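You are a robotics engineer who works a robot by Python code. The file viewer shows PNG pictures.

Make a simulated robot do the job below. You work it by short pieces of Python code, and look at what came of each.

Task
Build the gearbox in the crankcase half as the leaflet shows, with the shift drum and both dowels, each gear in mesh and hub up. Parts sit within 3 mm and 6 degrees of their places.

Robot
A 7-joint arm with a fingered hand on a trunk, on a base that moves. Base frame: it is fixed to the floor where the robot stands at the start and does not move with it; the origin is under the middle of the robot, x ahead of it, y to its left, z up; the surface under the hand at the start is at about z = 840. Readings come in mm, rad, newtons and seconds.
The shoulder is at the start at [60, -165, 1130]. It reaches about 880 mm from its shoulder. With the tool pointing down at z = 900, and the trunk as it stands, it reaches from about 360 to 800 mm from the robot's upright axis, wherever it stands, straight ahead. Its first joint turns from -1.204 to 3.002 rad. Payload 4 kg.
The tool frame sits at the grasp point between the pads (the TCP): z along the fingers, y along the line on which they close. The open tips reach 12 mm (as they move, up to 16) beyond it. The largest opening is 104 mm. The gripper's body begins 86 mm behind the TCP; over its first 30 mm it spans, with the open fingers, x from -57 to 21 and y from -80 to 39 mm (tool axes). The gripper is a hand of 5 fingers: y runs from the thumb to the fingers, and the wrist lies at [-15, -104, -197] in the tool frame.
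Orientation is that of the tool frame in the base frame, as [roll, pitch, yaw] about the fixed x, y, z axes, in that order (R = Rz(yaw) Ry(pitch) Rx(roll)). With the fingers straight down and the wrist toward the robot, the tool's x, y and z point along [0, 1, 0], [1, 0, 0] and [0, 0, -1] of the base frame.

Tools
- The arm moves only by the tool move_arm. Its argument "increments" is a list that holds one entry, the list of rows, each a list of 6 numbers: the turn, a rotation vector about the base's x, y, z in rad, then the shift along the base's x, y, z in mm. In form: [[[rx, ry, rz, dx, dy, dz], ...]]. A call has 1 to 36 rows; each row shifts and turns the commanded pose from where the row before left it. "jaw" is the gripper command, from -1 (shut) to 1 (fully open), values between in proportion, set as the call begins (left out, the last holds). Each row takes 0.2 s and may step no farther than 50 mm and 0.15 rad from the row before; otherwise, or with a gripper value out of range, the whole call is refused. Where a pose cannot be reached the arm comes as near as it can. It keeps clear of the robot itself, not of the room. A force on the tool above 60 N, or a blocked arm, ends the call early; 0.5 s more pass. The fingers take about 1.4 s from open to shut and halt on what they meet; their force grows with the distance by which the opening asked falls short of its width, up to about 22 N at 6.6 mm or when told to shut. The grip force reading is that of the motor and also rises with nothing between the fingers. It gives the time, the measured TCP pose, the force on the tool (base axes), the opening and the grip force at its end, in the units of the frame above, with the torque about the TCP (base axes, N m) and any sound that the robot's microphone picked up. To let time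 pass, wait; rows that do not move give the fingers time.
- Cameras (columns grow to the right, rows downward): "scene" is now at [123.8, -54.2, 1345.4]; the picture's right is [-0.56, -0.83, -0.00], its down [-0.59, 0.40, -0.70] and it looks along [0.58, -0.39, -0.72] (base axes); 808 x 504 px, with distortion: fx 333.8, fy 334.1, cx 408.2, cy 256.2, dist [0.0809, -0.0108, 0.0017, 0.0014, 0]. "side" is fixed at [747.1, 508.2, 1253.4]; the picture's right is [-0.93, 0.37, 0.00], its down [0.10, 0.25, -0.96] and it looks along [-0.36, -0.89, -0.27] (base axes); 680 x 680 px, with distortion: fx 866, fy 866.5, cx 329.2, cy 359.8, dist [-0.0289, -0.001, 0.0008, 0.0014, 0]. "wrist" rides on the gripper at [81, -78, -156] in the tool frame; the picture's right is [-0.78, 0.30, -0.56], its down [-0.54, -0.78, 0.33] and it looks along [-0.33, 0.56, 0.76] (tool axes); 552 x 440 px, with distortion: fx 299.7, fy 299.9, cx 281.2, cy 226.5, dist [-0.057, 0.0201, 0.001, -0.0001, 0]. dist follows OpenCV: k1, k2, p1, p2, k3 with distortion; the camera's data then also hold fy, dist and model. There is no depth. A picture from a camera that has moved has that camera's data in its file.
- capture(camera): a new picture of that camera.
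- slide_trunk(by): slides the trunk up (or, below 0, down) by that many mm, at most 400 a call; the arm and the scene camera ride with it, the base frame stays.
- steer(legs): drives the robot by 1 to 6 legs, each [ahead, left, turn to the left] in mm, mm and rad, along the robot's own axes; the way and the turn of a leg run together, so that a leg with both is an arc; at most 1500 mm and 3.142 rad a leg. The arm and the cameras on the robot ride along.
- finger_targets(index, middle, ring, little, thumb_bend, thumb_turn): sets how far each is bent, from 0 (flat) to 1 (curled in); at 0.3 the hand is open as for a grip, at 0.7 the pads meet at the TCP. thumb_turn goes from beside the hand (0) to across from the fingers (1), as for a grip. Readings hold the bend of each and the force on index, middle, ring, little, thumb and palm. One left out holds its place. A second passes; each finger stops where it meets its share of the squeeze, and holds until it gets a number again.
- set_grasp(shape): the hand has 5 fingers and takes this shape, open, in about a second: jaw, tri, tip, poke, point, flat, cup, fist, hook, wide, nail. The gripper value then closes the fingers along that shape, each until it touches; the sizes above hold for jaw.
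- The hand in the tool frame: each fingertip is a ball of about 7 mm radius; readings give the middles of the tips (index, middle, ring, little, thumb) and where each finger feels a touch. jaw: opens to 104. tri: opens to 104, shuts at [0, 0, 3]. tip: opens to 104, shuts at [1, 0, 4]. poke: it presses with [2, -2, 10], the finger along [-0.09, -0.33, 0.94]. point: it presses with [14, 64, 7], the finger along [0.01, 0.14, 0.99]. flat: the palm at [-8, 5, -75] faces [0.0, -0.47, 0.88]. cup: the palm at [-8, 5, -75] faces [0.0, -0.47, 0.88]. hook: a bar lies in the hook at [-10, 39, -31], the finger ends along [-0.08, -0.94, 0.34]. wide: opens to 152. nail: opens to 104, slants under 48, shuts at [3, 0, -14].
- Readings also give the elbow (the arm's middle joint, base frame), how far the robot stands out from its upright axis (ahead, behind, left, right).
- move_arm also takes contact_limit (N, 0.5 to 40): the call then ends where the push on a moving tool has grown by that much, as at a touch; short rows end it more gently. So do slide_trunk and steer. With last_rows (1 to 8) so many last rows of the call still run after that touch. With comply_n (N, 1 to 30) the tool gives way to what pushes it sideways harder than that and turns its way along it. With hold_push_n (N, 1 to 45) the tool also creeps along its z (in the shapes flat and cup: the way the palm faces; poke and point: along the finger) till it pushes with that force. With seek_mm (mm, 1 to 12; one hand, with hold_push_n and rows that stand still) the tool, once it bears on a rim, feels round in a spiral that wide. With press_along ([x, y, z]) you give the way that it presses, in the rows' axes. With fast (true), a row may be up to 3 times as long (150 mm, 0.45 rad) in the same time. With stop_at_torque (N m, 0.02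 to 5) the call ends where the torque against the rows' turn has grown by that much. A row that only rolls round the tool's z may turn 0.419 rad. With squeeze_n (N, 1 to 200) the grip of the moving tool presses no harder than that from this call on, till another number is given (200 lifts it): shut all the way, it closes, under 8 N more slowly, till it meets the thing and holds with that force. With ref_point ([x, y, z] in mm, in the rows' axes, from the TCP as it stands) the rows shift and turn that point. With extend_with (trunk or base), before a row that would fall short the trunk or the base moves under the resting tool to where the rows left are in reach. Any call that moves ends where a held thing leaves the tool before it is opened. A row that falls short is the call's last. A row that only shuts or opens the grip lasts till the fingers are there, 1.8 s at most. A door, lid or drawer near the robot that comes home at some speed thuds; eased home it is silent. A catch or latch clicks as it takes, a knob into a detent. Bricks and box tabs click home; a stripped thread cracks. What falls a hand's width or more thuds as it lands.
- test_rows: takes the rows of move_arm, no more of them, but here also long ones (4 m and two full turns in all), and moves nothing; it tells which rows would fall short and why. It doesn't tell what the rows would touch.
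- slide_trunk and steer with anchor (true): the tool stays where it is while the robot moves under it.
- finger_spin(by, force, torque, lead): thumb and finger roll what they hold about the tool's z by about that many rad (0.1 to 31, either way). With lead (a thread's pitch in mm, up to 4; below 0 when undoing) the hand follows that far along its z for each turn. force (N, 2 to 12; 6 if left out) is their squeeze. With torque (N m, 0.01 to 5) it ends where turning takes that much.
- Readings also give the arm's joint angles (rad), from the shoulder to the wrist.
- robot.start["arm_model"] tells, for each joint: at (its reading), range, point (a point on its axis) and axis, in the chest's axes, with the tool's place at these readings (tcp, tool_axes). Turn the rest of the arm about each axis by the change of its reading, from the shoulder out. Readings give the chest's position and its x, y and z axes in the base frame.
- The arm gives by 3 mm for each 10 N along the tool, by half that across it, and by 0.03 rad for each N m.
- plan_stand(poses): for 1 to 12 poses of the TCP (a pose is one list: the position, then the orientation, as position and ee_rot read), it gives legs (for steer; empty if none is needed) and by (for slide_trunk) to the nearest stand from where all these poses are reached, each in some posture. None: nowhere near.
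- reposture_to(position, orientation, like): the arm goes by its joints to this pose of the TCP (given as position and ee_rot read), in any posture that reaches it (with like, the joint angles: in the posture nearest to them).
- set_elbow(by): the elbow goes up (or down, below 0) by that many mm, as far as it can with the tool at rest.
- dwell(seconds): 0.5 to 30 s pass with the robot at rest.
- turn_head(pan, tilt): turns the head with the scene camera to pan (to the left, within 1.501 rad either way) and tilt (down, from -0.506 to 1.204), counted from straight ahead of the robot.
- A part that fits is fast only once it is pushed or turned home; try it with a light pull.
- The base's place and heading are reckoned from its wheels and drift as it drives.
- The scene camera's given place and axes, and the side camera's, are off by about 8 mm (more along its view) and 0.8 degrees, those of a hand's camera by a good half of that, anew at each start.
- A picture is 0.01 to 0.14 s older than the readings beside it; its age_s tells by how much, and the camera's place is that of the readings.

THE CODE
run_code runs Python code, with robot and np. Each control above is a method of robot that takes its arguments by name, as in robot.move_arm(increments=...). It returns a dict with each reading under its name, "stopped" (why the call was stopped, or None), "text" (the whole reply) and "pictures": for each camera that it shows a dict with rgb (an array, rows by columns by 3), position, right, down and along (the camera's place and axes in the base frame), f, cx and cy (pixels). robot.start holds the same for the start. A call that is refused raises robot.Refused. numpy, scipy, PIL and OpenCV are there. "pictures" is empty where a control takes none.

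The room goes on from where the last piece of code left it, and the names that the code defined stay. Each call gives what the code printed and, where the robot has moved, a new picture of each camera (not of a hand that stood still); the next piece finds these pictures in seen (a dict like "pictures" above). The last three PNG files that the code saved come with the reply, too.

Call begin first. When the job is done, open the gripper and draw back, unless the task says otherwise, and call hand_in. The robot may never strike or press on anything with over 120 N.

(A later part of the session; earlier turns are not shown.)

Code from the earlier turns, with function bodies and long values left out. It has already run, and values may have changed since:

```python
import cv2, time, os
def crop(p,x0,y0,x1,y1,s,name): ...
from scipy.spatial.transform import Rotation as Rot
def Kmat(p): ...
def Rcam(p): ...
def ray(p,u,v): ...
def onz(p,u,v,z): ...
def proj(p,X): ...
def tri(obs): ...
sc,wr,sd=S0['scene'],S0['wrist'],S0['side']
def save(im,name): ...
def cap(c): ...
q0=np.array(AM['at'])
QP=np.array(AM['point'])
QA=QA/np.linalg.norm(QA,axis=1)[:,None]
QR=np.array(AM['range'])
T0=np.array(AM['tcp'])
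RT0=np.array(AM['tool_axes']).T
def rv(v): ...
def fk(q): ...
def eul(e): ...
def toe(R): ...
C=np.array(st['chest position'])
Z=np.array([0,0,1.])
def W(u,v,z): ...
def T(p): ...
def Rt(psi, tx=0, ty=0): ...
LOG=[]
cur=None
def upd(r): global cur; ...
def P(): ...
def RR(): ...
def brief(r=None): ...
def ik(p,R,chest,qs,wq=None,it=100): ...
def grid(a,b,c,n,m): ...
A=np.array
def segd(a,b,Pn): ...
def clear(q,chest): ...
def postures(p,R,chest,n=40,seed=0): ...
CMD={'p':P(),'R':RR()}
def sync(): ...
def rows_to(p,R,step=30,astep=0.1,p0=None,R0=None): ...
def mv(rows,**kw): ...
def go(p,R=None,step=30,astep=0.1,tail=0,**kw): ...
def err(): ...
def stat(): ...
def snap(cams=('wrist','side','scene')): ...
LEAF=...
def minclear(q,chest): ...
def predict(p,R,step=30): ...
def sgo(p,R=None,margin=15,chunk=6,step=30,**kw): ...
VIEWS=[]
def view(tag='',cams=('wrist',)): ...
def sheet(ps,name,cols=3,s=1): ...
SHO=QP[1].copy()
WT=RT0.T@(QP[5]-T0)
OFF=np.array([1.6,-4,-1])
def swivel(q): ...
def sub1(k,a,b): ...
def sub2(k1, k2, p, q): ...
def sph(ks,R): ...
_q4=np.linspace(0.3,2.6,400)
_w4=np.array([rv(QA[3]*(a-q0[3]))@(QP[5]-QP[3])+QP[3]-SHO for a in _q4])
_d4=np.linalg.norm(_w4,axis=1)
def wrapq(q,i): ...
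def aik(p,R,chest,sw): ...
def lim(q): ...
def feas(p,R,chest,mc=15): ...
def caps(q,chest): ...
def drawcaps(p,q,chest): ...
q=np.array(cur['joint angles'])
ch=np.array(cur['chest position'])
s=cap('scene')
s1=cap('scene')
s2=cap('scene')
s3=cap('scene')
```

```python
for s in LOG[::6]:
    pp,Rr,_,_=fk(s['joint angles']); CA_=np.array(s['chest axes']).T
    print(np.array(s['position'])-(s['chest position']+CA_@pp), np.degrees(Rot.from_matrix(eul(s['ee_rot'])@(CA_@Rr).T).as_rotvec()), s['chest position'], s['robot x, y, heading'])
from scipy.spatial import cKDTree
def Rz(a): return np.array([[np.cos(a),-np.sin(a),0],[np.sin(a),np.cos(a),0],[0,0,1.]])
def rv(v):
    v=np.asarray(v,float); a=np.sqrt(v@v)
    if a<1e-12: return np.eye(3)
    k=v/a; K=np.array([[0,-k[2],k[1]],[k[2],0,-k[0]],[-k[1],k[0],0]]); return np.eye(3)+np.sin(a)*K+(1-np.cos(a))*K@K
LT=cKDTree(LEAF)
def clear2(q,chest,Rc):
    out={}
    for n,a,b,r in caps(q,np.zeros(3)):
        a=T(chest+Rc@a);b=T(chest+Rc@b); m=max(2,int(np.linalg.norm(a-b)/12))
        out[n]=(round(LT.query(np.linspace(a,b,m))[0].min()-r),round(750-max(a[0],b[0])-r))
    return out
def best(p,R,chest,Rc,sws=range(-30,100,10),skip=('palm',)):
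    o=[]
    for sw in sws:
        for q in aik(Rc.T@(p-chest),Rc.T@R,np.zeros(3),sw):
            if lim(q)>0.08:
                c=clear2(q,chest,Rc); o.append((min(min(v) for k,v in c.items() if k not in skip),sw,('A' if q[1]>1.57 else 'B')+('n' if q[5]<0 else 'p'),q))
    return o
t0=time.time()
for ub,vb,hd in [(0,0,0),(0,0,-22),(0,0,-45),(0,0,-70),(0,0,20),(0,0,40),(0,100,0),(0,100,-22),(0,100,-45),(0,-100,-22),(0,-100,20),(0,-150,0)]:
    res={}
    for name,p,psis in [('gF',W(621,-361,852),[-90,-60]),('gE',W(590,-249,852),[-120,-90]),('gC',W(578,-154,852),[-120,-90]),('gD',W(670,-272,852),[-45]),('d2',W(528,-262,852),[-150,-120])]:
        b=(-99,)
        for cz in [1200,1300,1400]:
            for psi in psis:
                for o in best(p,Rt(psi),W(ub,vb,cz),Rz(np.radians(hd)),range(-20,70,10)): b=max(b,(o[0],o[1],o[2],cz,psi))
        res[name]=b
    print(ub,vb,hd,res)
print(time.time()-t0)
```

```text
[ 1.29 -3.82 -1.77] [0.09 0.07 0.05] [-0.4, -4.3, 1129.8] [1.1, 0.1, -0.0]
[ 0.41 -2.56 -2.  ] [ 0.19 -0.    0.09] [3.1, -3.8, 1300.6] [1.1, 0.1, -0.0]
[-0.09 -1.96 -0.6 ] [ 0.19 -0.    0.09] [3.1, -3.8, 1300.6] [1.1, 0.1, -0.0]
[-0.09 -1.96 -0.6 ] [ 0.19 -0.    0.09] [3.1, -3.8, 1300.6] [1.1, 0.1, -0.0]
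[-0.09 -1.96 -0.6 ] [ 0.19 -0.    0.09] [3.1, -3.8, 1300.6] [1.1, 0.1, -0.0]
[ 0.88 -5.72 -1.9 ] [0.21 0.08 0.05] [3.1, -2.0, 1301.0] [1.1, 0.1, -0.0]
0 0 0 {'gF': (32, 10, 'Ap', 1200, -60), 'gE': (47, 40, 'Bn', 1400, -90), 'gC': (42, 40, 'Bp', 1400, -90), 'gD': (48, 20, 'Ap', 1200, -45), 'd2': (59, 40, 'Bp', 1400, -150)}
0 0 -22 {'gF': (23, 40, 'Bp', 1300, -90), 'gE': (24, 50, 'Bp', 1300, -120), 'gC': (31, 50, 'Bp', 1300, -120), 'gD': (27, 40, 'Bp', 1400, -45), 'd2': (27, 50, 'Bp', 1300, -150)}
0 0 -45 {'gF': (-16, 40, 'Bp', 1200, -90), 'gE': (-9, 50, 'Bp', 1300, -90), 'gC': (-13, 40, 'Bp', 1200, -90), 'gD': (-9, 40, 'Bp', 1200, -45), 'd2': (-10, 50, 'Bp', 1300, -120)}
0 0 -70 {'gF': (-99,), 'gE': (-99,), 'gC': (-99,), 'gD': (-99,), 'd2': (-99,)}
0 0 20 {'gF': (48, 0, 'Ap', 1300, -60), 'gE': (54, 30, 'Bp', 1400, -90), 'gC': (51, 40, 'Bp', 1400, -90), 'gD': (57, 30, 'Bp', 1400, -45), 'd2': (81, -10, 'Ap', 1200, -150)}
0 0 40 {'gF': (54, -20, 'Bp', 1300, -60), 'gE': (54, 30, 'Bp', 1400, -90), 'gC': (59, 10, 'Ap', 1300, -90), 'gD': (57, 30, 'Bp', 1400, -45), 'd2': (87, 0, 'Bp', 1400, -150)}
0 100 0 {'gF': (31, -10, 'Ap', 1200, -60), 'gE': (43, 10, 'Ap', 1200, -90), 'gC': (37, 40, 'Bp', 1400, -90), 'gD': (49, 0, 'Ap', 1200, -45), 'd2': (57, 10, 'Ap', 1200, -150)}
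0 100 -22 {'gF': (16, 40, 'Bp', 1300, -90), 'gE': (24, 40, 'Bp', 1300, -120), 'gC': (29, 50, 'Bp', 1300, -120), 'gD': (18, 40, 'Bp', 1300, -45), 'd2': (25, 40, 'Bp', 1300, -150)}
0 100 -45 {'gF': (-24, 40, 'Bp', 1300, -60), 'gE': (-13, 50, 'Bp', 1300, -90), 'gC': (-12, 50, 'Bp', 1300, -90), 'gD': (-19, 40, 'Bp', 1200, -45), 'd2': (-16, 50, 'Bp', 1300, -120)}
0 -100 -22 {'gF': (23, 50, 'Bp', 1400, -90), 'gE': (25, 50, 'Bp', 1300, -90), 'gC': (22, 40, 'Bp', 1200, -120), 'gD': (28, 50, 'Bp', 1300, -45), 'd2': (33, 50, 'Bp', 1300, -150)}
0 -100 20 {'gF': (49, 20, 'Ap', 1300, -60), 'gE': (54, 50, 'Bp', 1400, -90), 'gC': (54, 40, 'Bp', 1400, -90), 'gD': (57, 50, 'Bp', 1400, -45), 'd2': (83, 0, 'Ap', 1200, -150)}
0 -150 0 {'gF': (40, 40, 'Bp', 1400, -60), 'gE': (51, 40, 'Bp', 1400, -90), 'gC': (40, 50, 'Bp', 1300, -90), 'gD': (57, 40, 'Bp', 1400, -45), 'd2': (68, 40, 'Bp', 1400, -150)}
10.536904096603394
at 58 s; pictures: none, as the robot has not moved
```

```python
I3=np.eye(3)
for cz in [1100,1200,1300,1400]:
    for p,psi in [(W(400,63,890),0),(W(400,63,1020),0),(W(400,110,1020),0),(W(400,63,890),-20),(W(400,63,1020),20),(W(355,30,925),0),(W(345,240,925),0)]:
        o=[(round(lim(x[3]),2),x[0],x[1],x[3]) for x in best(p,Rt(psi),np.array([2,-4,cz]),I3,range(20,120,10),()) if x[2]=='Bn' and x[0]>20]
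        o.sort(key=lambda x:-x[0])
        print(cz,T(p),psi,sorted(x[2] for x in o),o[:1])
```

```text
1100 [400.  63. 890.] 0 [] []
1100 [ 400.   63. 1020.] 0 [40, 50, 60, 70, 80] [(np.float64(0.11), 45, 40, array([ 2.77,  0.53, -2.32,  2.4 ,  1.67, -1.16,  1.97]))]
1100 [ 400.  110. 1020.] 0 [20, 30, 40, 50, 60, 70, 80] [(np.float64(0.22), 91, 40, array([ 2.65,  0.42, -2.2 ,  2.29,  1.68, -1.21,  2.02]))]
1100 [400.  63. 890.] -20 [30, 40, 50, 60, 70] [(np.float64(0.12), 42, 40, array([ 2.35,  0.3 , -2.37,  2.4 ,  1.42, -1.27,  2.65]))]
1100 [ 400.   63. 1020.] 20 [] []
1100 [355.  30. 925.] 0 [] []
1100 [345. 240. 925.] 0 [20, 30, 40, 50, 60, 70] [(np.float64(0.42), 138, 50, array([ 2.17,  0.02, -1.96,  2.05,  1.49, -1.43,  2.36]))]
1200 [400.  63. 890.] 0 [50, 60, 70, 80] [(np.float64(0.1), 41, 50, array([ 1.97,  0.4 , -2.45,  2.41,  0.81, -1.34,  2.58]))]
1200 [ 400.   63. 1020.] 0 [] []
1200 [ 400.  110. 1020.] 0 [30, 40, 50, 60, 70, 80] [(np.float64(0.14), 91, 30, array([ 2.53,  0.2 , -2.41,  2.37,  1.39, -0.99,  2.38]))]
1200 [400.  63. 890.] -20 [50, 60, 70, 80] [(np.float64(0.19), 42, 60, array([ 1.84,  0.41, -2.27,  2.32,  1.04, -1.56,  2.74]))]
1200 [ 400.   63. 1020.] 20 [] []
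1200 [355.  30. 925.] 0 [] []
1200 [345. 240. 925.] 0 [30, 40, 50, 60, 70, 80] [(np.float64(0.39), 141, 60, array([ 1.86, -0.02, -2.04,  2.03,  1.2 , -1.51,  2.48]))]
1300 [400.  63. 890.] 0 [60, 70, 80, 90] [(np.float64(0.29), 41, 70, array([ 1.46,  0.55, -2.28,  2.23,  0.49, -1.51,  2.41]))]
1300 [ 400.   63. 1020.] 0 [] []
1300 [ 400.  110. 1020.] 0 [40, 50, 60, 70, 80, 90] [(np.float64(0.18), 91, 50, array([ 2.03,  0.3 , -2.33,  2.33,  1.01, -1.32,  2.52]))]
1300 [400.  63. 890.] -20 [60, 70, 80, 90] [(np.float64(0.29), 42, 70, array([ 1.48,  0.43, -2.25,  2.15,  0.75, -1.62,  2.71]))]
1300 [ 400.   63. 1020.] 20 [] []
1300 [355.  30. 925.] 0 [] []
1300 [345. 240. 925.] 0 [40, 50, 60, 70, 80, 90] [(np.float64(0.38), 139, 70, array([ 1.55, -0.02, -2.12,  1.91,  0.93, -1.56,  2.5 ]))]
1400 [400.  63. 890.] 0 [60, 70, 80, 90, 100, 110] [(np.float64(0.52), 41, 90, array([ 0.96,  0.63, -1.97,  1.97,  0.17, -1.48,  2.16]))]
1400 [ 400.   63. 1020.] 0 [60, 70, 80, 90, 100, 110] [(np.float64(0.22), 45, 70, array([ 1.53,  0.57, -2.26,  2.29,  0.55, -1.54,  2.39]))]
1400 [ 400.  110. 1020.] 0 [50, 60, 70, 80, 90, 100, 110] [(np.float64(0.32), 91, 70, array([ 1.54,  0.42, -2.21,  2.19,  0.66, -1.53,  2.42]))]
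1400 [400.  63. 890.] -20 [60, 70, 80, 90, 100, 110] [(np.float64(0.39), 42, 80, array([ 1.15,  0.45, -2.16,  1.9 ,  0.5 , -1.58,  2.61]))]
1400 [ 400.   63. 1020.] 20 [60, 70, 80, 90, 100, 110] [(np.float64(0.18), 52, 70, array([ 1.52,  0.72, -2.27,  2.33,  0.34, -1.33,  2.05]))]
1400 [355.  30. 925.] 0 [] []
1400 [345. 240. 925.] 0 [50, 60, 70, 80, 90, 100, 110] [(np.float64(0.39), 140, 80, array([ 1.26, -0.01, -2.16,  1.7 ,  0.67, -1.53,  2.43]))]
at 58 s; pictures: none, as the robot has not moved
```

```python
print(T(onz(s2,512,272,0)),T(onz(s2,632,325,0)),T(onz(s2,660,335,0)))
r=sgo(W(520,0,1250),Rt(20)); stat()
upd(robot.slide_trunk(by=100)); sync(); stat()
ch=np.array(cur['chest position'])
q=np.array(cur['joint angles']); print(swivel(q))
# look for a pose where the upper arm is along the first axis
for p,psi in [(W(500,-200,1300),20),(W(480,-250,1300),20),(W(480,-150,1300),20),(W(480,-200,1350),20)]:
    for sw in (70,80,90,100):
        print(T(p),sw,[qq for qq in aik(p,Rt(psi),ch,sw) if qq[5]<0])
```

```text
[-133.31 -698.67    0.  ] [-662.93 -701.23    0.  ] [-770.84 -711.49    0.  ]
t 60.3 uvz [ 519.41    2.67 1249.  ] F [-0.25 -0.97  0.5 ] Tq [-0.   -0.02  0.03] w 19.9 ff [0.0, 0.0, 0.1, 0.0, 0.0, 0.1] elb [ 315. -341. 1480.] stop None
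  q [-0.41  2.18  0.7   2.15  1.58 -1.08  1.09] err [-0.59  2.67 -1.  ] [-0.07  0.19  0.33] chest [3.5, -4.2, 1300.0] {'upper': (313, 379), 'fore': (311, 281), 'w6': (296, 259), 'wrist': (253, 241), 'cam': (308, 312), 'palm': (201, 162)}
t 62.1 uvz [ 519.35    1.78 1349.1 ] F [-0.32 -0.78 -0.4 ] Tq [ 0.01 -0.03  0.01] w 19.9 ff [0.0, 0.0, 0.1, 0.0, 0.0, 0.1] elb [ 314. -342. 1579.] stop None
  q [-0.42  2.18  0.71  2.15  1.57 -1.09  1.09] err [0. 0. 0.] [0. 0. 0.] chest [1.8, -4.2, 1399.8] {'upper': (387, 379), 'fore': (409, 283), 'w6': (393, 261), 'wrist': (351, 243), 'cam': (402, 315), 'palm': (292, 164)}
67.0131594990224
[ 500. -200. 1300.] 70 [array([ 3.78,  1.01,  2.54,  2.24,  1.71, -0.79,  0.48]), array([ 0.64,  2.14, -0.6 ,  2.24,  1.71, -0.79,  0.48])]
[ 500. -200. 1300.] 80 [array([ 3.97,  1.13,  2.45,  2.24,  1.63, -0.95,  0.5 ]), array([ 0.83,  2.01, -0.69,  2.24,  1.63, -0.95,  0.5 ])]
[ 500. -200. 1300.] 90 [array([-2.03,  1.24,  2.27,  2.24,  1.56, -1.11,  0.51]), array([ 1.12,  1.9 , -0.87,  2.24,  1.56, -1.11,  0.51])]
[ 500. -200. 1300.] 100 [array([-1.56,  1.32,  1.92,  2.24,  1.49, -1.27,  0.5 ]), array([ 1.58,  1.82, -1.23,  2.24,  1.49, -1.27,  0.5 ])]
[ 480. -250. 1300.] 70 [array([ 3.95,  0.9 ,  2.32,  2.23,  1.85, -0.75,  0.23]), array([ 0.81,  2.24, -0.82,  2.23,  1.85, -0.75,  0.23])]
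[ 480. -250. 1300.] 80 [array([-2.13,  1.  ,  2.24,  2.23,  1.75, -0.91,  0.28]), array([ 1.01,  2.14, -0.9 ,  2.23,  1.75, -0.91,  0.28])]
[ 480. -250. 1300.] 90 [array([-1.88,  1.09,  2.11,  2.23,  1.67, -1.07,  0.31]), array([ 1.26,  2.06, -1.03,  2.23,  1.67, -1.07,  0.31])]
[ 480. -250. 1300.] 100 [array([-1.57,  1.15,  1.91,  2.23,  1.59, -1.23,  0.32]), array([ 1.57,  1.99, -1.23,  2.23,  1.59, -1.23,  0.32])]
[ 480. -150. 1300.] 70 [array([ 3.68,  1.04,  2.72,  2.36,  1.59, -0.84,  0.73]), array([ 0.53,  2.1 , -0.42,  2.36,  1.59, -0.84,  0.73])]
[ 480. -150. 1300.] 80 [array([ 3.83,  1.18,  2.66,  2.36,  1.54, -1.01,  0.73]), array([ 0.69,  1.96, -0.48,  2.36,  1.54, -1.01,  0.73])]
[ 480. -150. 1300.] 90 [array([-2.18,  1.31,  2.48,  2.36,  1.49, -1.18,  0.72]), array([ 0.96,  1.83, -0.66,  2.36,  1.49, -1.18,  0.72])]
[ 480. -150. 1300.] 100 [array([-1.56,  1.41,  1.95,  2.36,  1.44, -1.34,  0.7 ]), array([ 1.58,  1.73, -1.2 ,  2.36,  1.44, -1.34,  0.7 ])]
[ 480. -200. 1350.] 70 [array([ 3.82,  0.9 ,  2.63,  2.24,  1.91, -0.85,  0.39]), array([ 0.68,  2.24, -0.51,  2.24,  1.91, -0.85,  0.39])]
[ 480. -200. 1350.] 80 [array([ 3.95,  1.03,  2.6 ,  2.24,  1.81, -1.01,  0.44]), array([ 0.81,  2.11, -0.54,  2.24,  1.81, -1.01,  0.44])]
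[ 480. -200. 1350.] 90 [array([-2.15,  1.16,  2.53,  2.24,  1.73, -1.17,  0.48]), array([ 0.99,  1.98, -0.62,  2.24,  1.73, -1.17,  0.48])]
[ 480. -200. 1350.] 100 [array([-1.86,  1.28,  2.34,  2.24,  1.65, -1.33,  0.5 ]), array([ 1.28,  1.87, -0.8 ,  2.24,  1.65, -1.33,  0.5 ])]
at 62 s; pictures: scene, wrist, side
```

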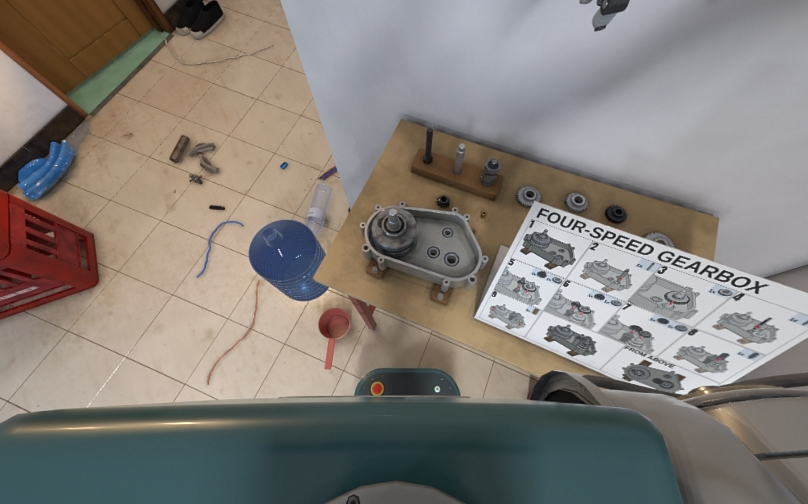

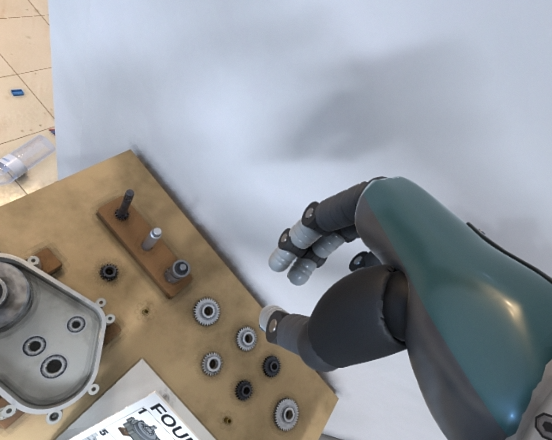

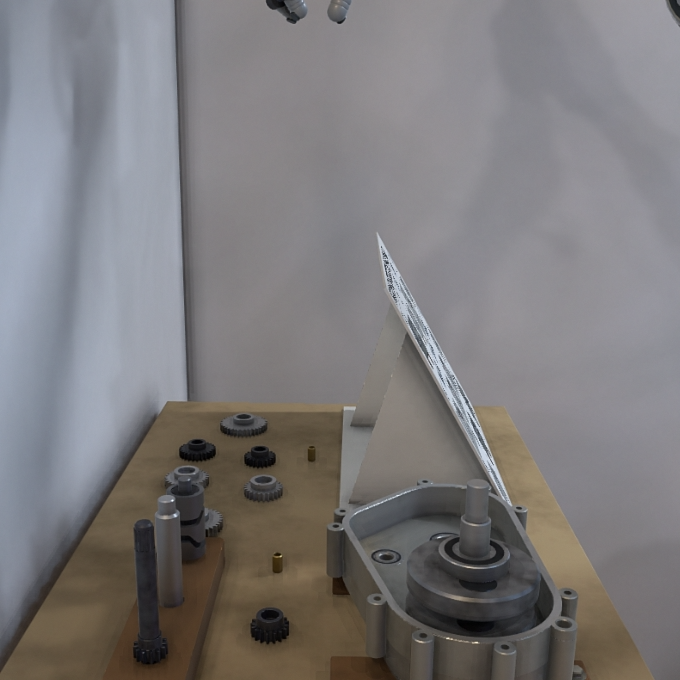

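```python
qa=np.array(cur['joint angles'])
pt,Rt_=W(500,20,1300),Rt(10)
for sw in (70,80,90,100):
    for qb in aik(pt,Rt_,ch,sw):
        if qb[1]<1.57 and qb[5]<0:
            print(sw,qb,lim(qb))
            print(np.array([T(fk(qa+(qb-qa)*t)[0]+ch) for t in np.linspace(0,1,7)]).round().tolist(), min(minclear(qa+(qb-qa)*t,ch) for t in np.linspace(0,1,15)))
```

```text
70 [ 2.43  0.97 -2.2   2.26  1.34 -1.27  1.49] 0.24939530829623235
[[516.0, 5.0, 1351.0], [537.0, -101.0, 1355.0], [532.0, -125.0, 1323.0], [521.0, -73.0, 1293.0], [500.0, 3.0, 1285.0], [482.0, 46.0, 1286.0], [497.0, 23.0, 1301.0]] (149, 'palm')
80 [ 2.18  1.04 -1.9   2.26  1.29 -1.43  1.45] 0.24939530829623235
[[516.0, 5.0, 1351.0], [536.0, -100.0, 1357.0], [532.0, -136.0, 1327.0], [524.0, -102.0, 1295.0], [510.0, -36.0, 1283.0], [495.0, 17.0, 1286.0], [497.0, 23.0, 1301.0]] (149, 'palm')
90 [ 1.87  1.06 -1.56  2.26  1.22 -1.58  1.4 ] 0.24939530829623235
[[516.0, 5.0, 1351.0], [536.0, -96.0, 1357.0], [533.0, -140.0, 1331.0], [525.0, -122.0, 1298.0], [516.0, -66.0, 1282.0], [503.0, -8.0, 1285.0], [497.0, 23.0, 1301.0]] (150, 'palm')
100 [ 1.57  1.03 -1.21  2.26  1.15 -1.73  1.33] 0.24939530829623235
[[516.0, 5.0, 1351.0], [536.0, -93.0, 1356.0], [533.0, -141.0, 1332.0], [526.0, -134.0, 1300.0], [519.0, -86.0, 1281.0], [508.0, -26.0, 1282.0], [497.0, 23.0, 1301.0]] (149, 'palm')
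at 62 s; pictures: none, as the robot has not moved
```

```python
qb=[x for x in aik(pt,Rt_,ch,80) if x[1]<1.57 and x[5]<0][0]
def repost(p,R,q):
    r=upd(robot.reposture_to(position=list(map(float,p)),orientation=list(map(float,toe(R))),like=list(map(float,q))))
    if r['stopped']: print('STOPPED',r['stopped']); sync()
    else: CMD['p']=np.array(p,float); CMD['R']=R
    return r
repost(pt,Rt_,qb); stat(); print(swivel(cur['joint angles']))
upd(robot.turn_head(pan=-0.3,tilt=1.15))
for (u,v,z,psi,tx,ty) in [(480,80,1150,0,0,0),(440,70,1060,0,10,0),(470,100,1060,-30,10,0),(450,60,1060,20,15,10)]:
    r=sgo(W(u,v,z),Rt(psi,tx,ty))
    if r is None: continue
    view('survey'); stat(); print(swivel(cur['joint angles']))
sheet(VIEWS[2:],'a.png',cols=2,s=1.5)
```

```text
t 67.7 uvz [ 499.78   21.06 1300.1 ] F [-0.08  0.18  0.2 ] Tq [-0.02  0.    0.02] w 19.9 ff [0.0, 0.0, 0.0, 0.0, 0.0, 0.0] elb [ 374. -332. 1504.] stop None
  q [ 2.2   1.03 -1.93  2.26  1.3  -1.42  1.44] err [-0.22  1.06  0.1 ] [0.21 0.13 0.08] chest [1.4, -3.9, 1396.9] {'upper': (345, 320), 'fore': (362, 310), 'w6': (347, 288), 'wrist': (302, 268), 'cam': (365, 323), 'palm': (241, 185)}
79.40228625385086
t 71.0 uvz [ 479.66   81.14 1150.8 ] F [ 0.08 -0.72  0.8 ] Tq [0.01 0.   0.02] w 19.9 ff [0.0, 0.0, 0.0, 0.1, 0.1, 0.0] elb [ 439. -227. 1461.] stop None
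  q [ 1.84  0.72 -2.05  2.24  0.93 -1.45  2.01] err [-0.34  1.14  0.8 ] [0.06 0.38 0.05] chest [4.3, -2.7, 1400.0] {'upper': (302, 250), 'fore': (239, 265), 'w6': (226, 311), 'wrist': (181, 289), 'cam': (277, 327), 'palm': (124, 205)}
71.10091677505808
t 72.7 uvz [ 439.86   70.6  1061.1 ] F [ 0.8 -0.1  0.5] Tq [ 0.01  0.01 -0.01] w 19.9 ff [0.1, 0.0, 0.0, 0.1, 0.0, 0.0] elb [ 448. -219. 1415.] stop None
  q [ 1.65  0.71 -2.13  2.19  0.85 -1.33  2.07] err [-0.14  0.6   1.1 ] [ 0.23 -0.05  0.11] chest [3.7, -3.0, 1405.6] {'upper': (260, 243), 'fore': (171, 258), 'w6': (163, 315), 'wrist': (112, 305), 'cam': (220, 339), 'palm': (55, 234)}
71.27607917465022
t 74.8 uvz [ 469.88   99.27 1059.1 ] F [ 0.74  0.31 -0.4 ] Tq [-0.01 -0.01 -0.02] w 19.9 ff [0.1, 0.0, 0.1, 0.0, 0.0, 0.1] elb [ 454. -167. 1401.] stop None
  q [ 1.57  0.56 -2.    1.97  1.07 -1.53  2.43] err [-0.12 -0.73 -0.9 ] [ 0.24  0.19 -0.2 ] chest [4.4, -4.1, 1407.2] {'upper': (245, 232), 'fore': (185, 247), 'w6': (189, 280), 'wrist': (141, 276), 'cam': (250, 258), 'palm': (74, 216)}
74.86103396042232
t 78.4 uvz [ 450.74   60.28 1059.8 ] F [0.41 0.06 1.1 ] Tq [-0.06  0.01 -0.01] w 19.9 ff [0.1, 0.0, 0.0, 0.1, 0.0, 0.0] elb [ 417. -294. 1412.] stop None
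  q [ 1.62  0.95 -2.11  2.14  0.89 -0.9   1.54] err [ 0.74  0.28 -0.2 ] [ 0.1  -0.04 -0.02] chest [2.7, -3.7, 1412.4] {'upper': (259, 273), 'fore': (139, 288), 'w6': (129, 264), 'wrist': (80, 267), 'cam': (186, 329), 'palm': (49, 212)}
72.40552256202032
at 78 s; pictures: scene, wrist, side, a.png
```

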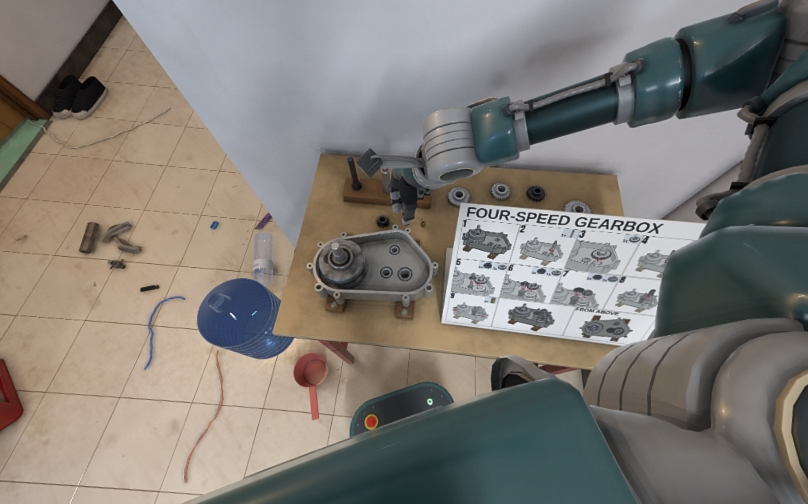

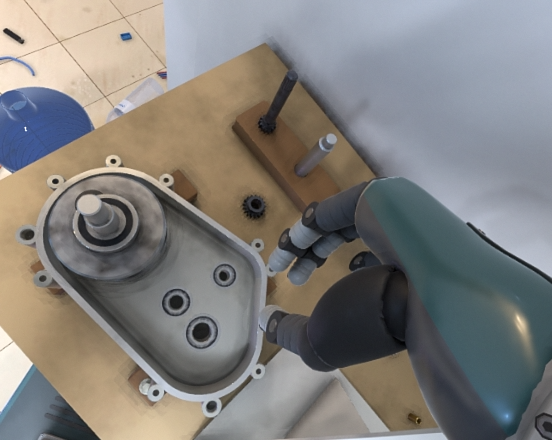

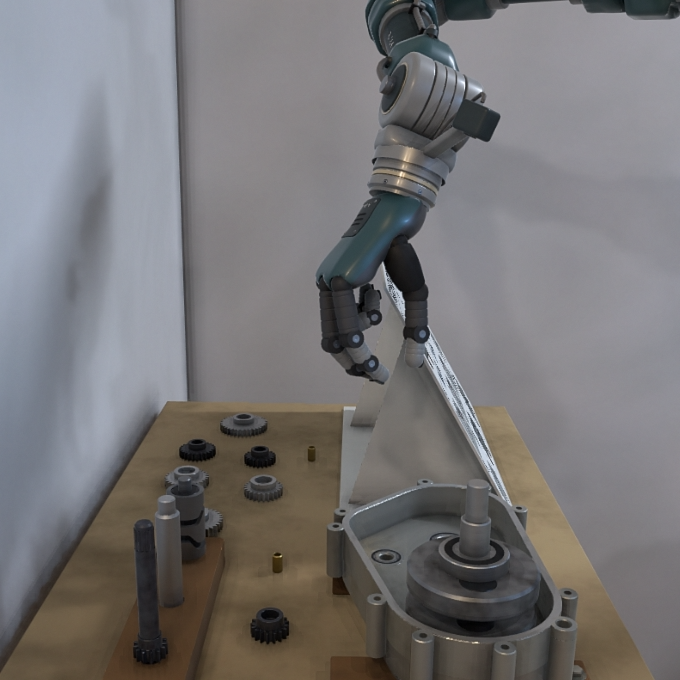

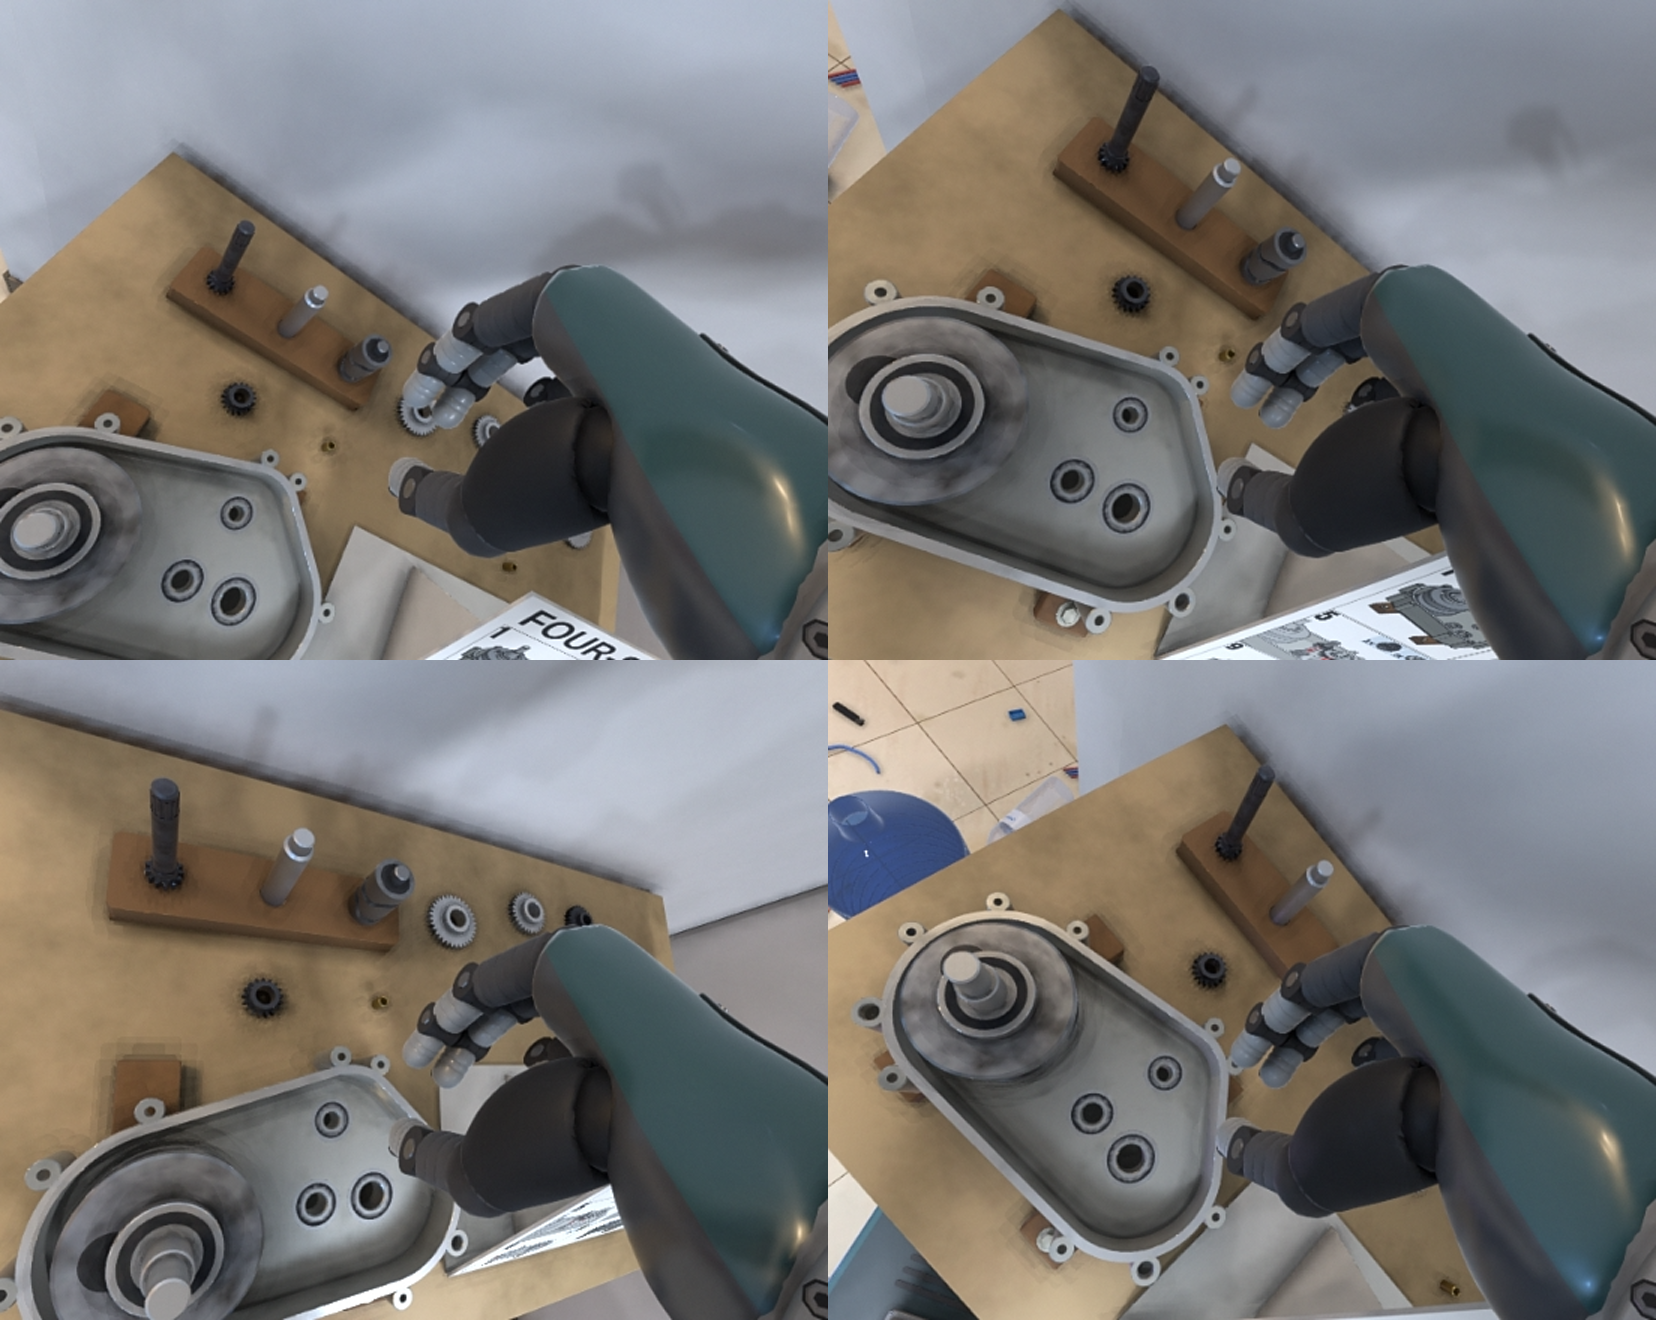

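```python
n0=len(VIEWS)
for (u,v,z,psi,tx,ty) in [(420,80,1030,0,0,0),(415,80,965,0,0,0),(420,85,965,-30,0,0),(430,80,965,20,5,0),(430,80,1060,0,0,0),(560,120,1060,-50,5,0),(610,130,1040,-20,10,0),(610,100,1040,25,10,0),(560,60,1060,-80,5,0)]:
    r=sgo(W(u,v,z),Rt(psi,tx,ty))
    if r is None: continue
    view('survey'); brief(); print(swivel(cur['joint angles']),np.array(cur['joint angles']),err())
sheet(VIEWS[n0:],'a.png',cols=3)
```

```text
t 80.4 uvz [ 419.78   80.15 1029.9 ] F [-0.8  0.1  0.4] Tq [-0.01 -0.    0.01] w 19.9 ff [0.0, 0.1, 0.1, 0.1, 0.0, 0.0] elb [ 450. -194. 1352.] stop None
77.93891008351744 [ 1.44  0.63 -2.08  2.24  0.55 -1.57  2.22] (array([-0.22,  0.15, -0.1 ]), array([ 0.06, -0.09,  0.05]))
t 82.0 uvz [414.35  81.25 965.3 ] F [-0.12 -0.48 -0.9 ] Tq [ 0.03 -0.01  0.  ] w 19.9 ff [0.0, 0.1, 0.1, 0.0, 0.1, 0.0] elb [ 444. -181. 1315.] stop None
78.20243118345078 [ 1.28  0.58 -2.13  2.09  0.4  -1.51  2.27] (array([-0.65,  1.25,  0.3 ]), array([ 0.06, -0.09,  0.05]))
t 84.1 uvz [420.06  85.24 964.  ] F [-0.23  0.55  0.2 ] Tq [-0.01  0.02 -0.05] w 19.9 ff [0.0, 0.0, 0.0, 0.0, 0.0, 0.0] elb [ 436. -147. 1281.] stop None
87.77970268596079 [ 1.19  0.48 -1.94  1.95  0.68 -1.78  2.58] (array([ 0.06,  0.24, -1.  ]), array([-0.05,  0.26, -0.03]))
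t 87.4 uvz [428.85  79.68 965.4 ] F [-0.66 -1.03 -0.4 ] Tq [ 0.   -0.01  0.03] w 19.9 ff [0.0, 0.0, 0.0, 0.0, 0.1, 0.1] elb [ 441. -217. 1343.] stop None
72.06502948980257 [ 1.38  0.7  -2.17  2.09  0.41 -1.16  1.92] (array([-1.15, -0.32,  0.4 ]), array([ 0.21,  0.1 , -0.12]))
t 89.3 uvz [ 430.95   80.88 1058.3 ] F [ 0.02 -0.32  0.5 ] Tq [ 0.01  0.03 -0.02] w 19.9 ff [0.1, 0.0, 0.0, 0.0, 0.0, 0.0] elb [ 450. -207. 1370.] stop None
78.93567794917797 [ 1.48  0.67 -2.02  2.26  0.61 -1.58  2.16] (array([ 0.95,  0.88, -1.7 ]), array([ 0.23, -0.15,  0.22]))
t 92.4 uvz [ 560.42  121.08 1060.8 ] F [ 0.45 -0.03  0.1 ] Tq [-0.   -0.02 -0.04] w 19.9 ff [0.0, 0.0, 0.1, 0.0, 0.1, 0.0] elb [ 454. -132. 1345.] stop None
87.05449648477577 [ 1.38  0.45 -1.71  1.54  1.02 -1.76  2.4 ] (array([0.42, 1.08, 0.8 ]), array([-0.14,  0.11,  0.03]))
t 94.4 uvz [ 608.55  129.54 1039.6 ] F [ 0.16  0.39 -0.5 ] Tq [-0.05 -0.02  0.02] w 19.9 ff [0.0, 0.0, 0.0, 0.1, 0.0, 0.0] elb [ 452. -155. 1347.] stop None
84.69710539234461 [ 1.37  0.52 -1.73  1.45  0.95 -1.39  1.82] (array([-1.45, -0.46, -0.4 ]), array([-0.19,  0.14, -0.06]))
t 97.4 uvz [ 609.01  102.03 1039.9 ] F [ 0.46  0.19 -0.5 ] Tq [ 0.02 -0.01  0.02] w 19.9 ff [0.0, 0.0, 0.1, 0.0, 0.1, 0.0] elb [ 443. -224. 1356.] stop None
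80.8738704542017 [ 1.41  0.73 -1.79  1.58  1.   -0.96  1.04] (array([-0.99,  2.03, -0.1 ]), array([ 0.3 , -0.11, -0.08]))
t 103.8 uvz [ 558.28   61.2  1060.2 ] F [-1.05 -0.33 -0.2 ] Tq [ 0.01  0.01 -0.01] w 19.9 ff [0.0, 0.0, 0.0, 0.0, 0.0, 0.0] elb [ 445. -157. 1323.] stop None
92.73414158023074 [ 1.29  0.53 -1.58  1.5   1.13 -1.94  2.76] (array([-1.72,  1.2 ,  0.2 ]), array([-0.11,  0.1 ,  0.12]))
at 104 s; pictures: scene, wrist, side, a.png
```

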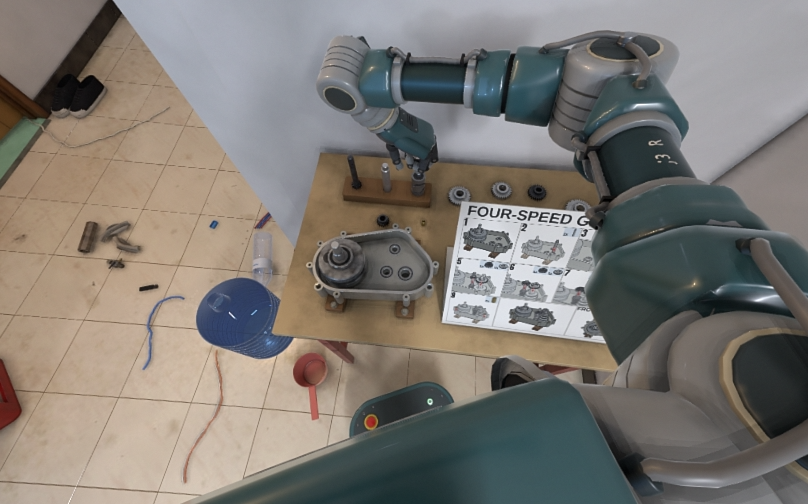

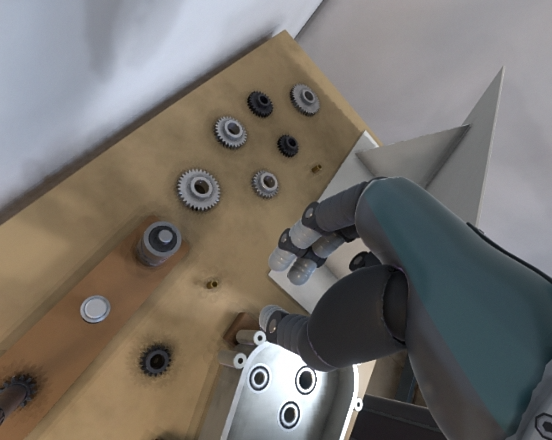

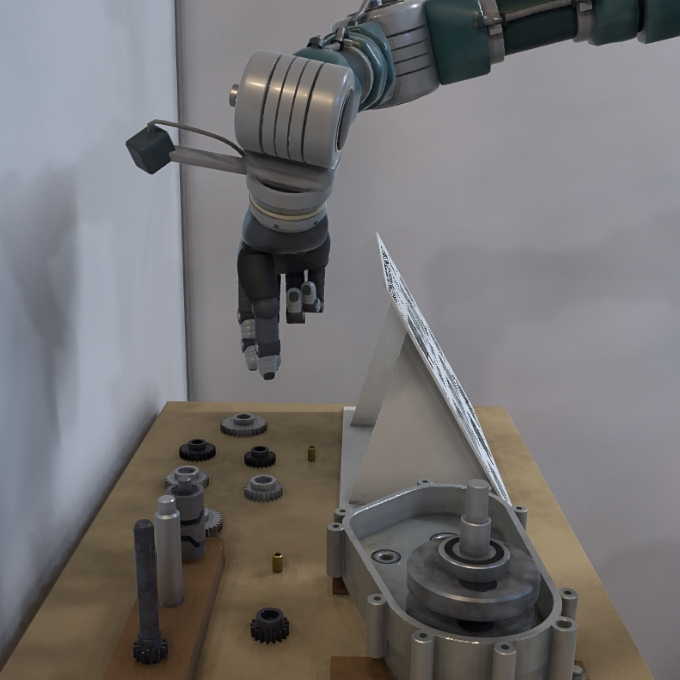

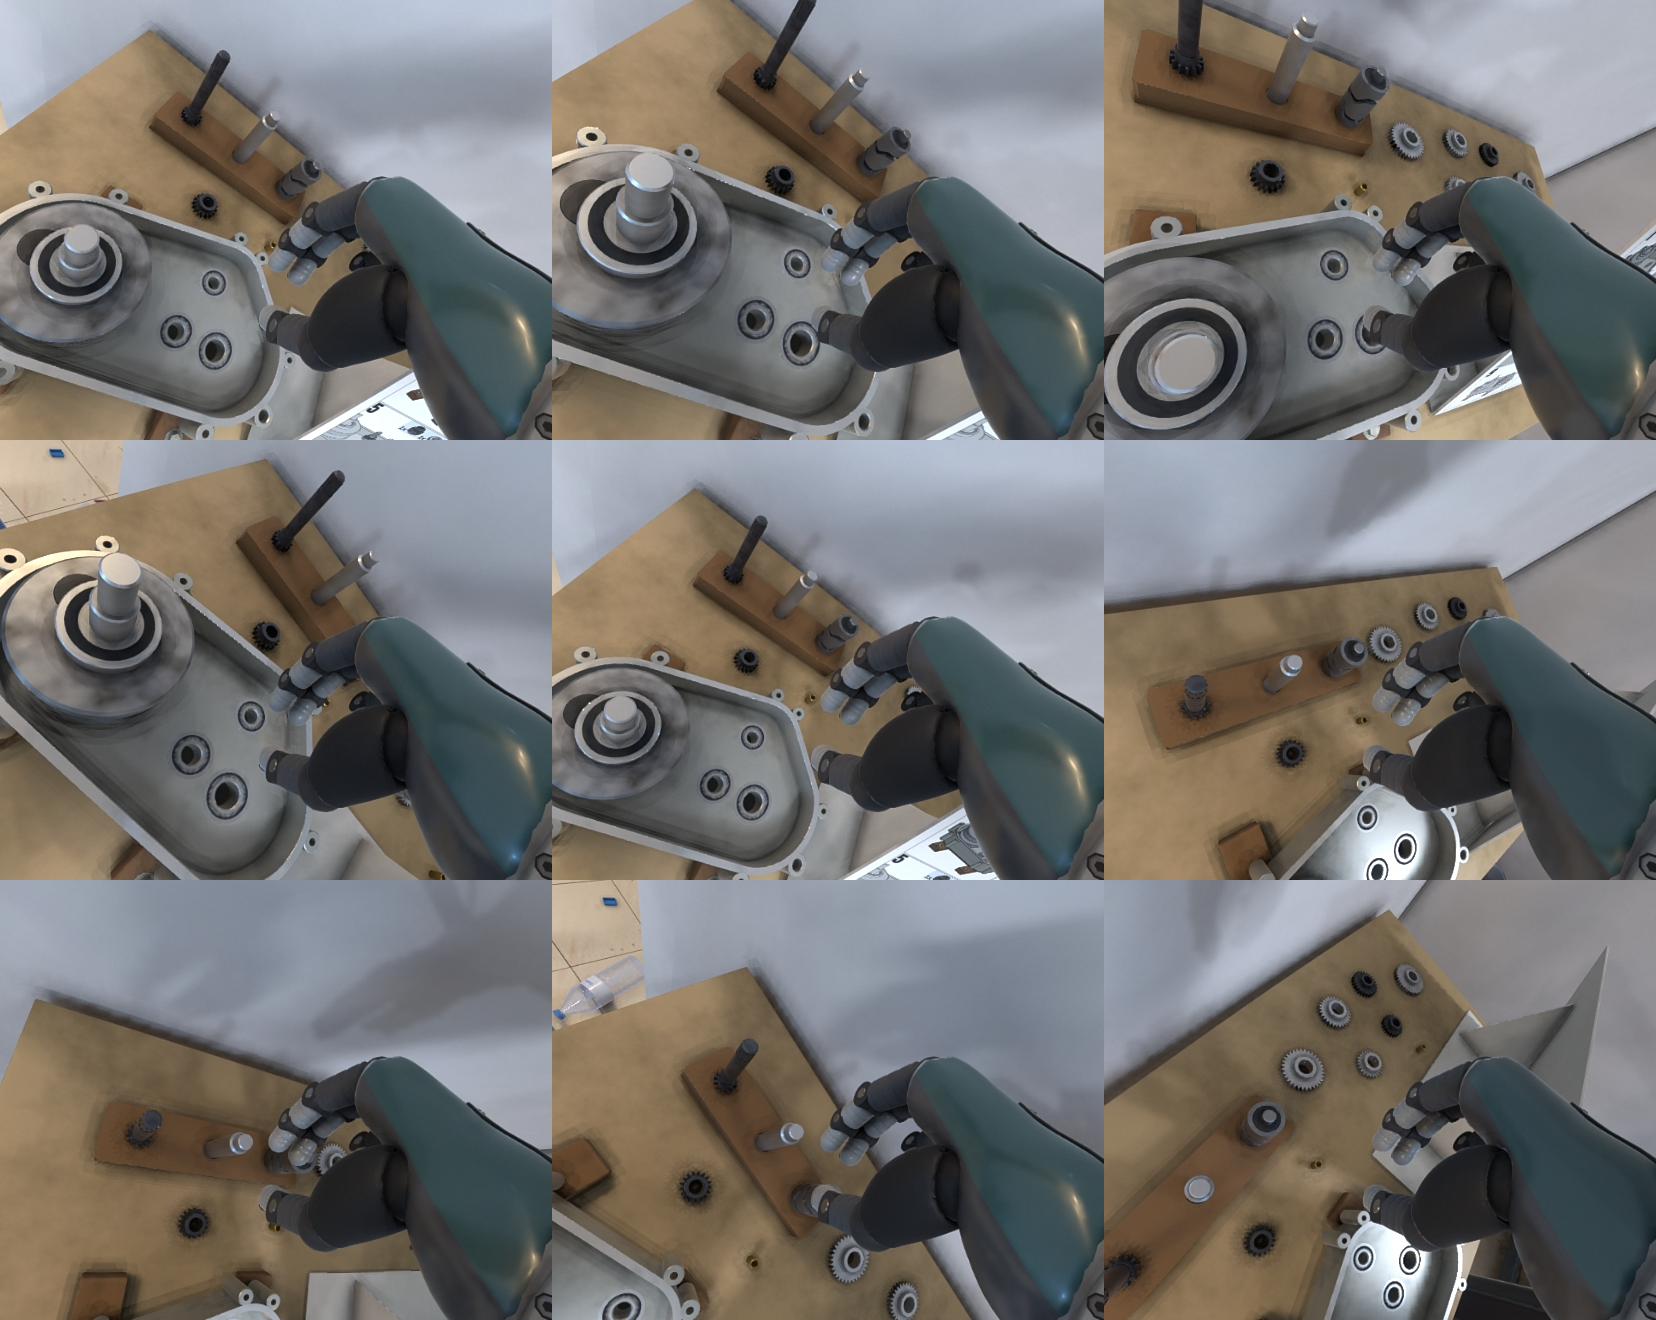

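```python
from scipy import ndimage as ndi
from scipy.optimize import least_squares, minimize
poses=[(480,80,1150,0,0,0),(600,60,1060,20,-15,-10),(480,80,1150,0,0,0),(440,70,1060,0,10,0),(470,100,1060,-30,10,0),(450,60,1060,20,15,10),(420,80,1030,0,0,0),(415,80,965,0,0,0),(420,85,965,-30,0,0),(430,80,965,20,5,0),(430,80,1060,0,0,0),(560,120,1060,-50,5,0),(610,130,1040,-20,10,0),(610,100,1040,25,10,0),(560,60,1060,-80,5,0)]
for p,ps in zip(VIEWS,poses): p['cp']=W(*ps[:3]); p['cR']=Rt(*ps[3:])
def view(tag='',cams=('wrist',),wait=0.5):
    if wait: upd(robot.dwell(seconds=wait))
    out=[]
    for c in cams:
        p=cap(c); p['st']=cur; p['cam']=c; p['tag']=tag; p['cp']=CMD['p'].copy(); p['cR']=CMD['R'].copy(); VIEWS.append(p); out.append(p)
    return out[0] if len(out)==1 else out
for p in VIEWS[:15:2]:
    Rm=eul(p['st']['ee_rot']); print(Rm.T@(p['position']-p['st']['position']), Rot.from_matrix(Rm.T@Rcam(p)).as_rotvec(degrees=True))
HE0p=np.mean([eul(p['st']['ee_rot']).T@(p['position']-p['st']['position']) for p in VIEWS],0)
HE0R=Rot.from_matrix([eul(p['st']['ee_rot']).T@Rcam(p) for p in VIEWS]).mean().as_matrix()
print(HE0p)
B={'B1':((26,234),(171.2,425.7)),'s1':((42,279),(208.7,428.7)),'s2':((156,392),(338,394)),'B2':((212,407),(373,366.7)),'s3':((259,371),(375,331.2)),'s5':((258,245),(307,295.2)),'s6':((166,180),(224.2,325)),'s7':((113,161),(181.5,349.7)),'s8':((55,182),(156.2,390.5)),
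 'bd':((224,274),(311.5,329.5)),'bi':((175,302),(302,365.5)),'bo':((201,332),(333,360))}
for k,(a,b) in B.items():
    X,e=tri([(VIEWS[5],*a),(sc,*b)]); print(k,T(X),np.round(e,1))
crop(VIEWS[7],160,220,300,390,7,'a.png'); crop(VIEWS[9],0,90,320,440,3.5,'b.png')
```

```text
[  80.38  -78.19 -156.05] [-38.61  38.42 143.63]
[  82.02  -79.43 -155.7 ] [-38.83  38.39 143.53]
[  82.14  -77.56 -156.8 ] [-38.62  38.52 143.63]
[  80.88  -79.08 -157.75] [-38.72  38.59 143.47]
[  80.23  -79.07 -158.06] [-38.79  38.48 143.66]
[  81.38  -78.39 -156.68] [-38.81  38.24 143.69]
[  82.17  -77.81 -157.76] [-38.59  38.43 143.69]
[  81.66  -79.15 -157.57] [-38.74  38.55 143.61]
[  81.5  -78.3 -156.9]
B1 [331.31 237.39 915.67] [3.4 3.4]
s1 [317.5  193.99 917.51] [3.9 3.9]
s2 [325.16  46.55 918.9 ] [4.6 4.6]
B2 [351.36  -1.13 920.84] [5.1 5.1]
s3 [405.25 -10.81 920.44] [5.6 5.6]
s5 [494.09  87.14 917.29] [5.2 5.2]
s6 [465.88 207.2  910.7 ] [3.6 3.6]
s7 [436.   256.15 910.51] [3.3 3.3]
s8 [379.36 266.64 915.56] [4. 4.]
bd [449.38  86.39 885.67] [4.9 4.9]
bi [389.43  98.64 888.8 ] [4.5 4.5]
bo [388.81  55.15 889.09] [4.6 4.6]
at 104 s; pictures: a.png, b.png
```

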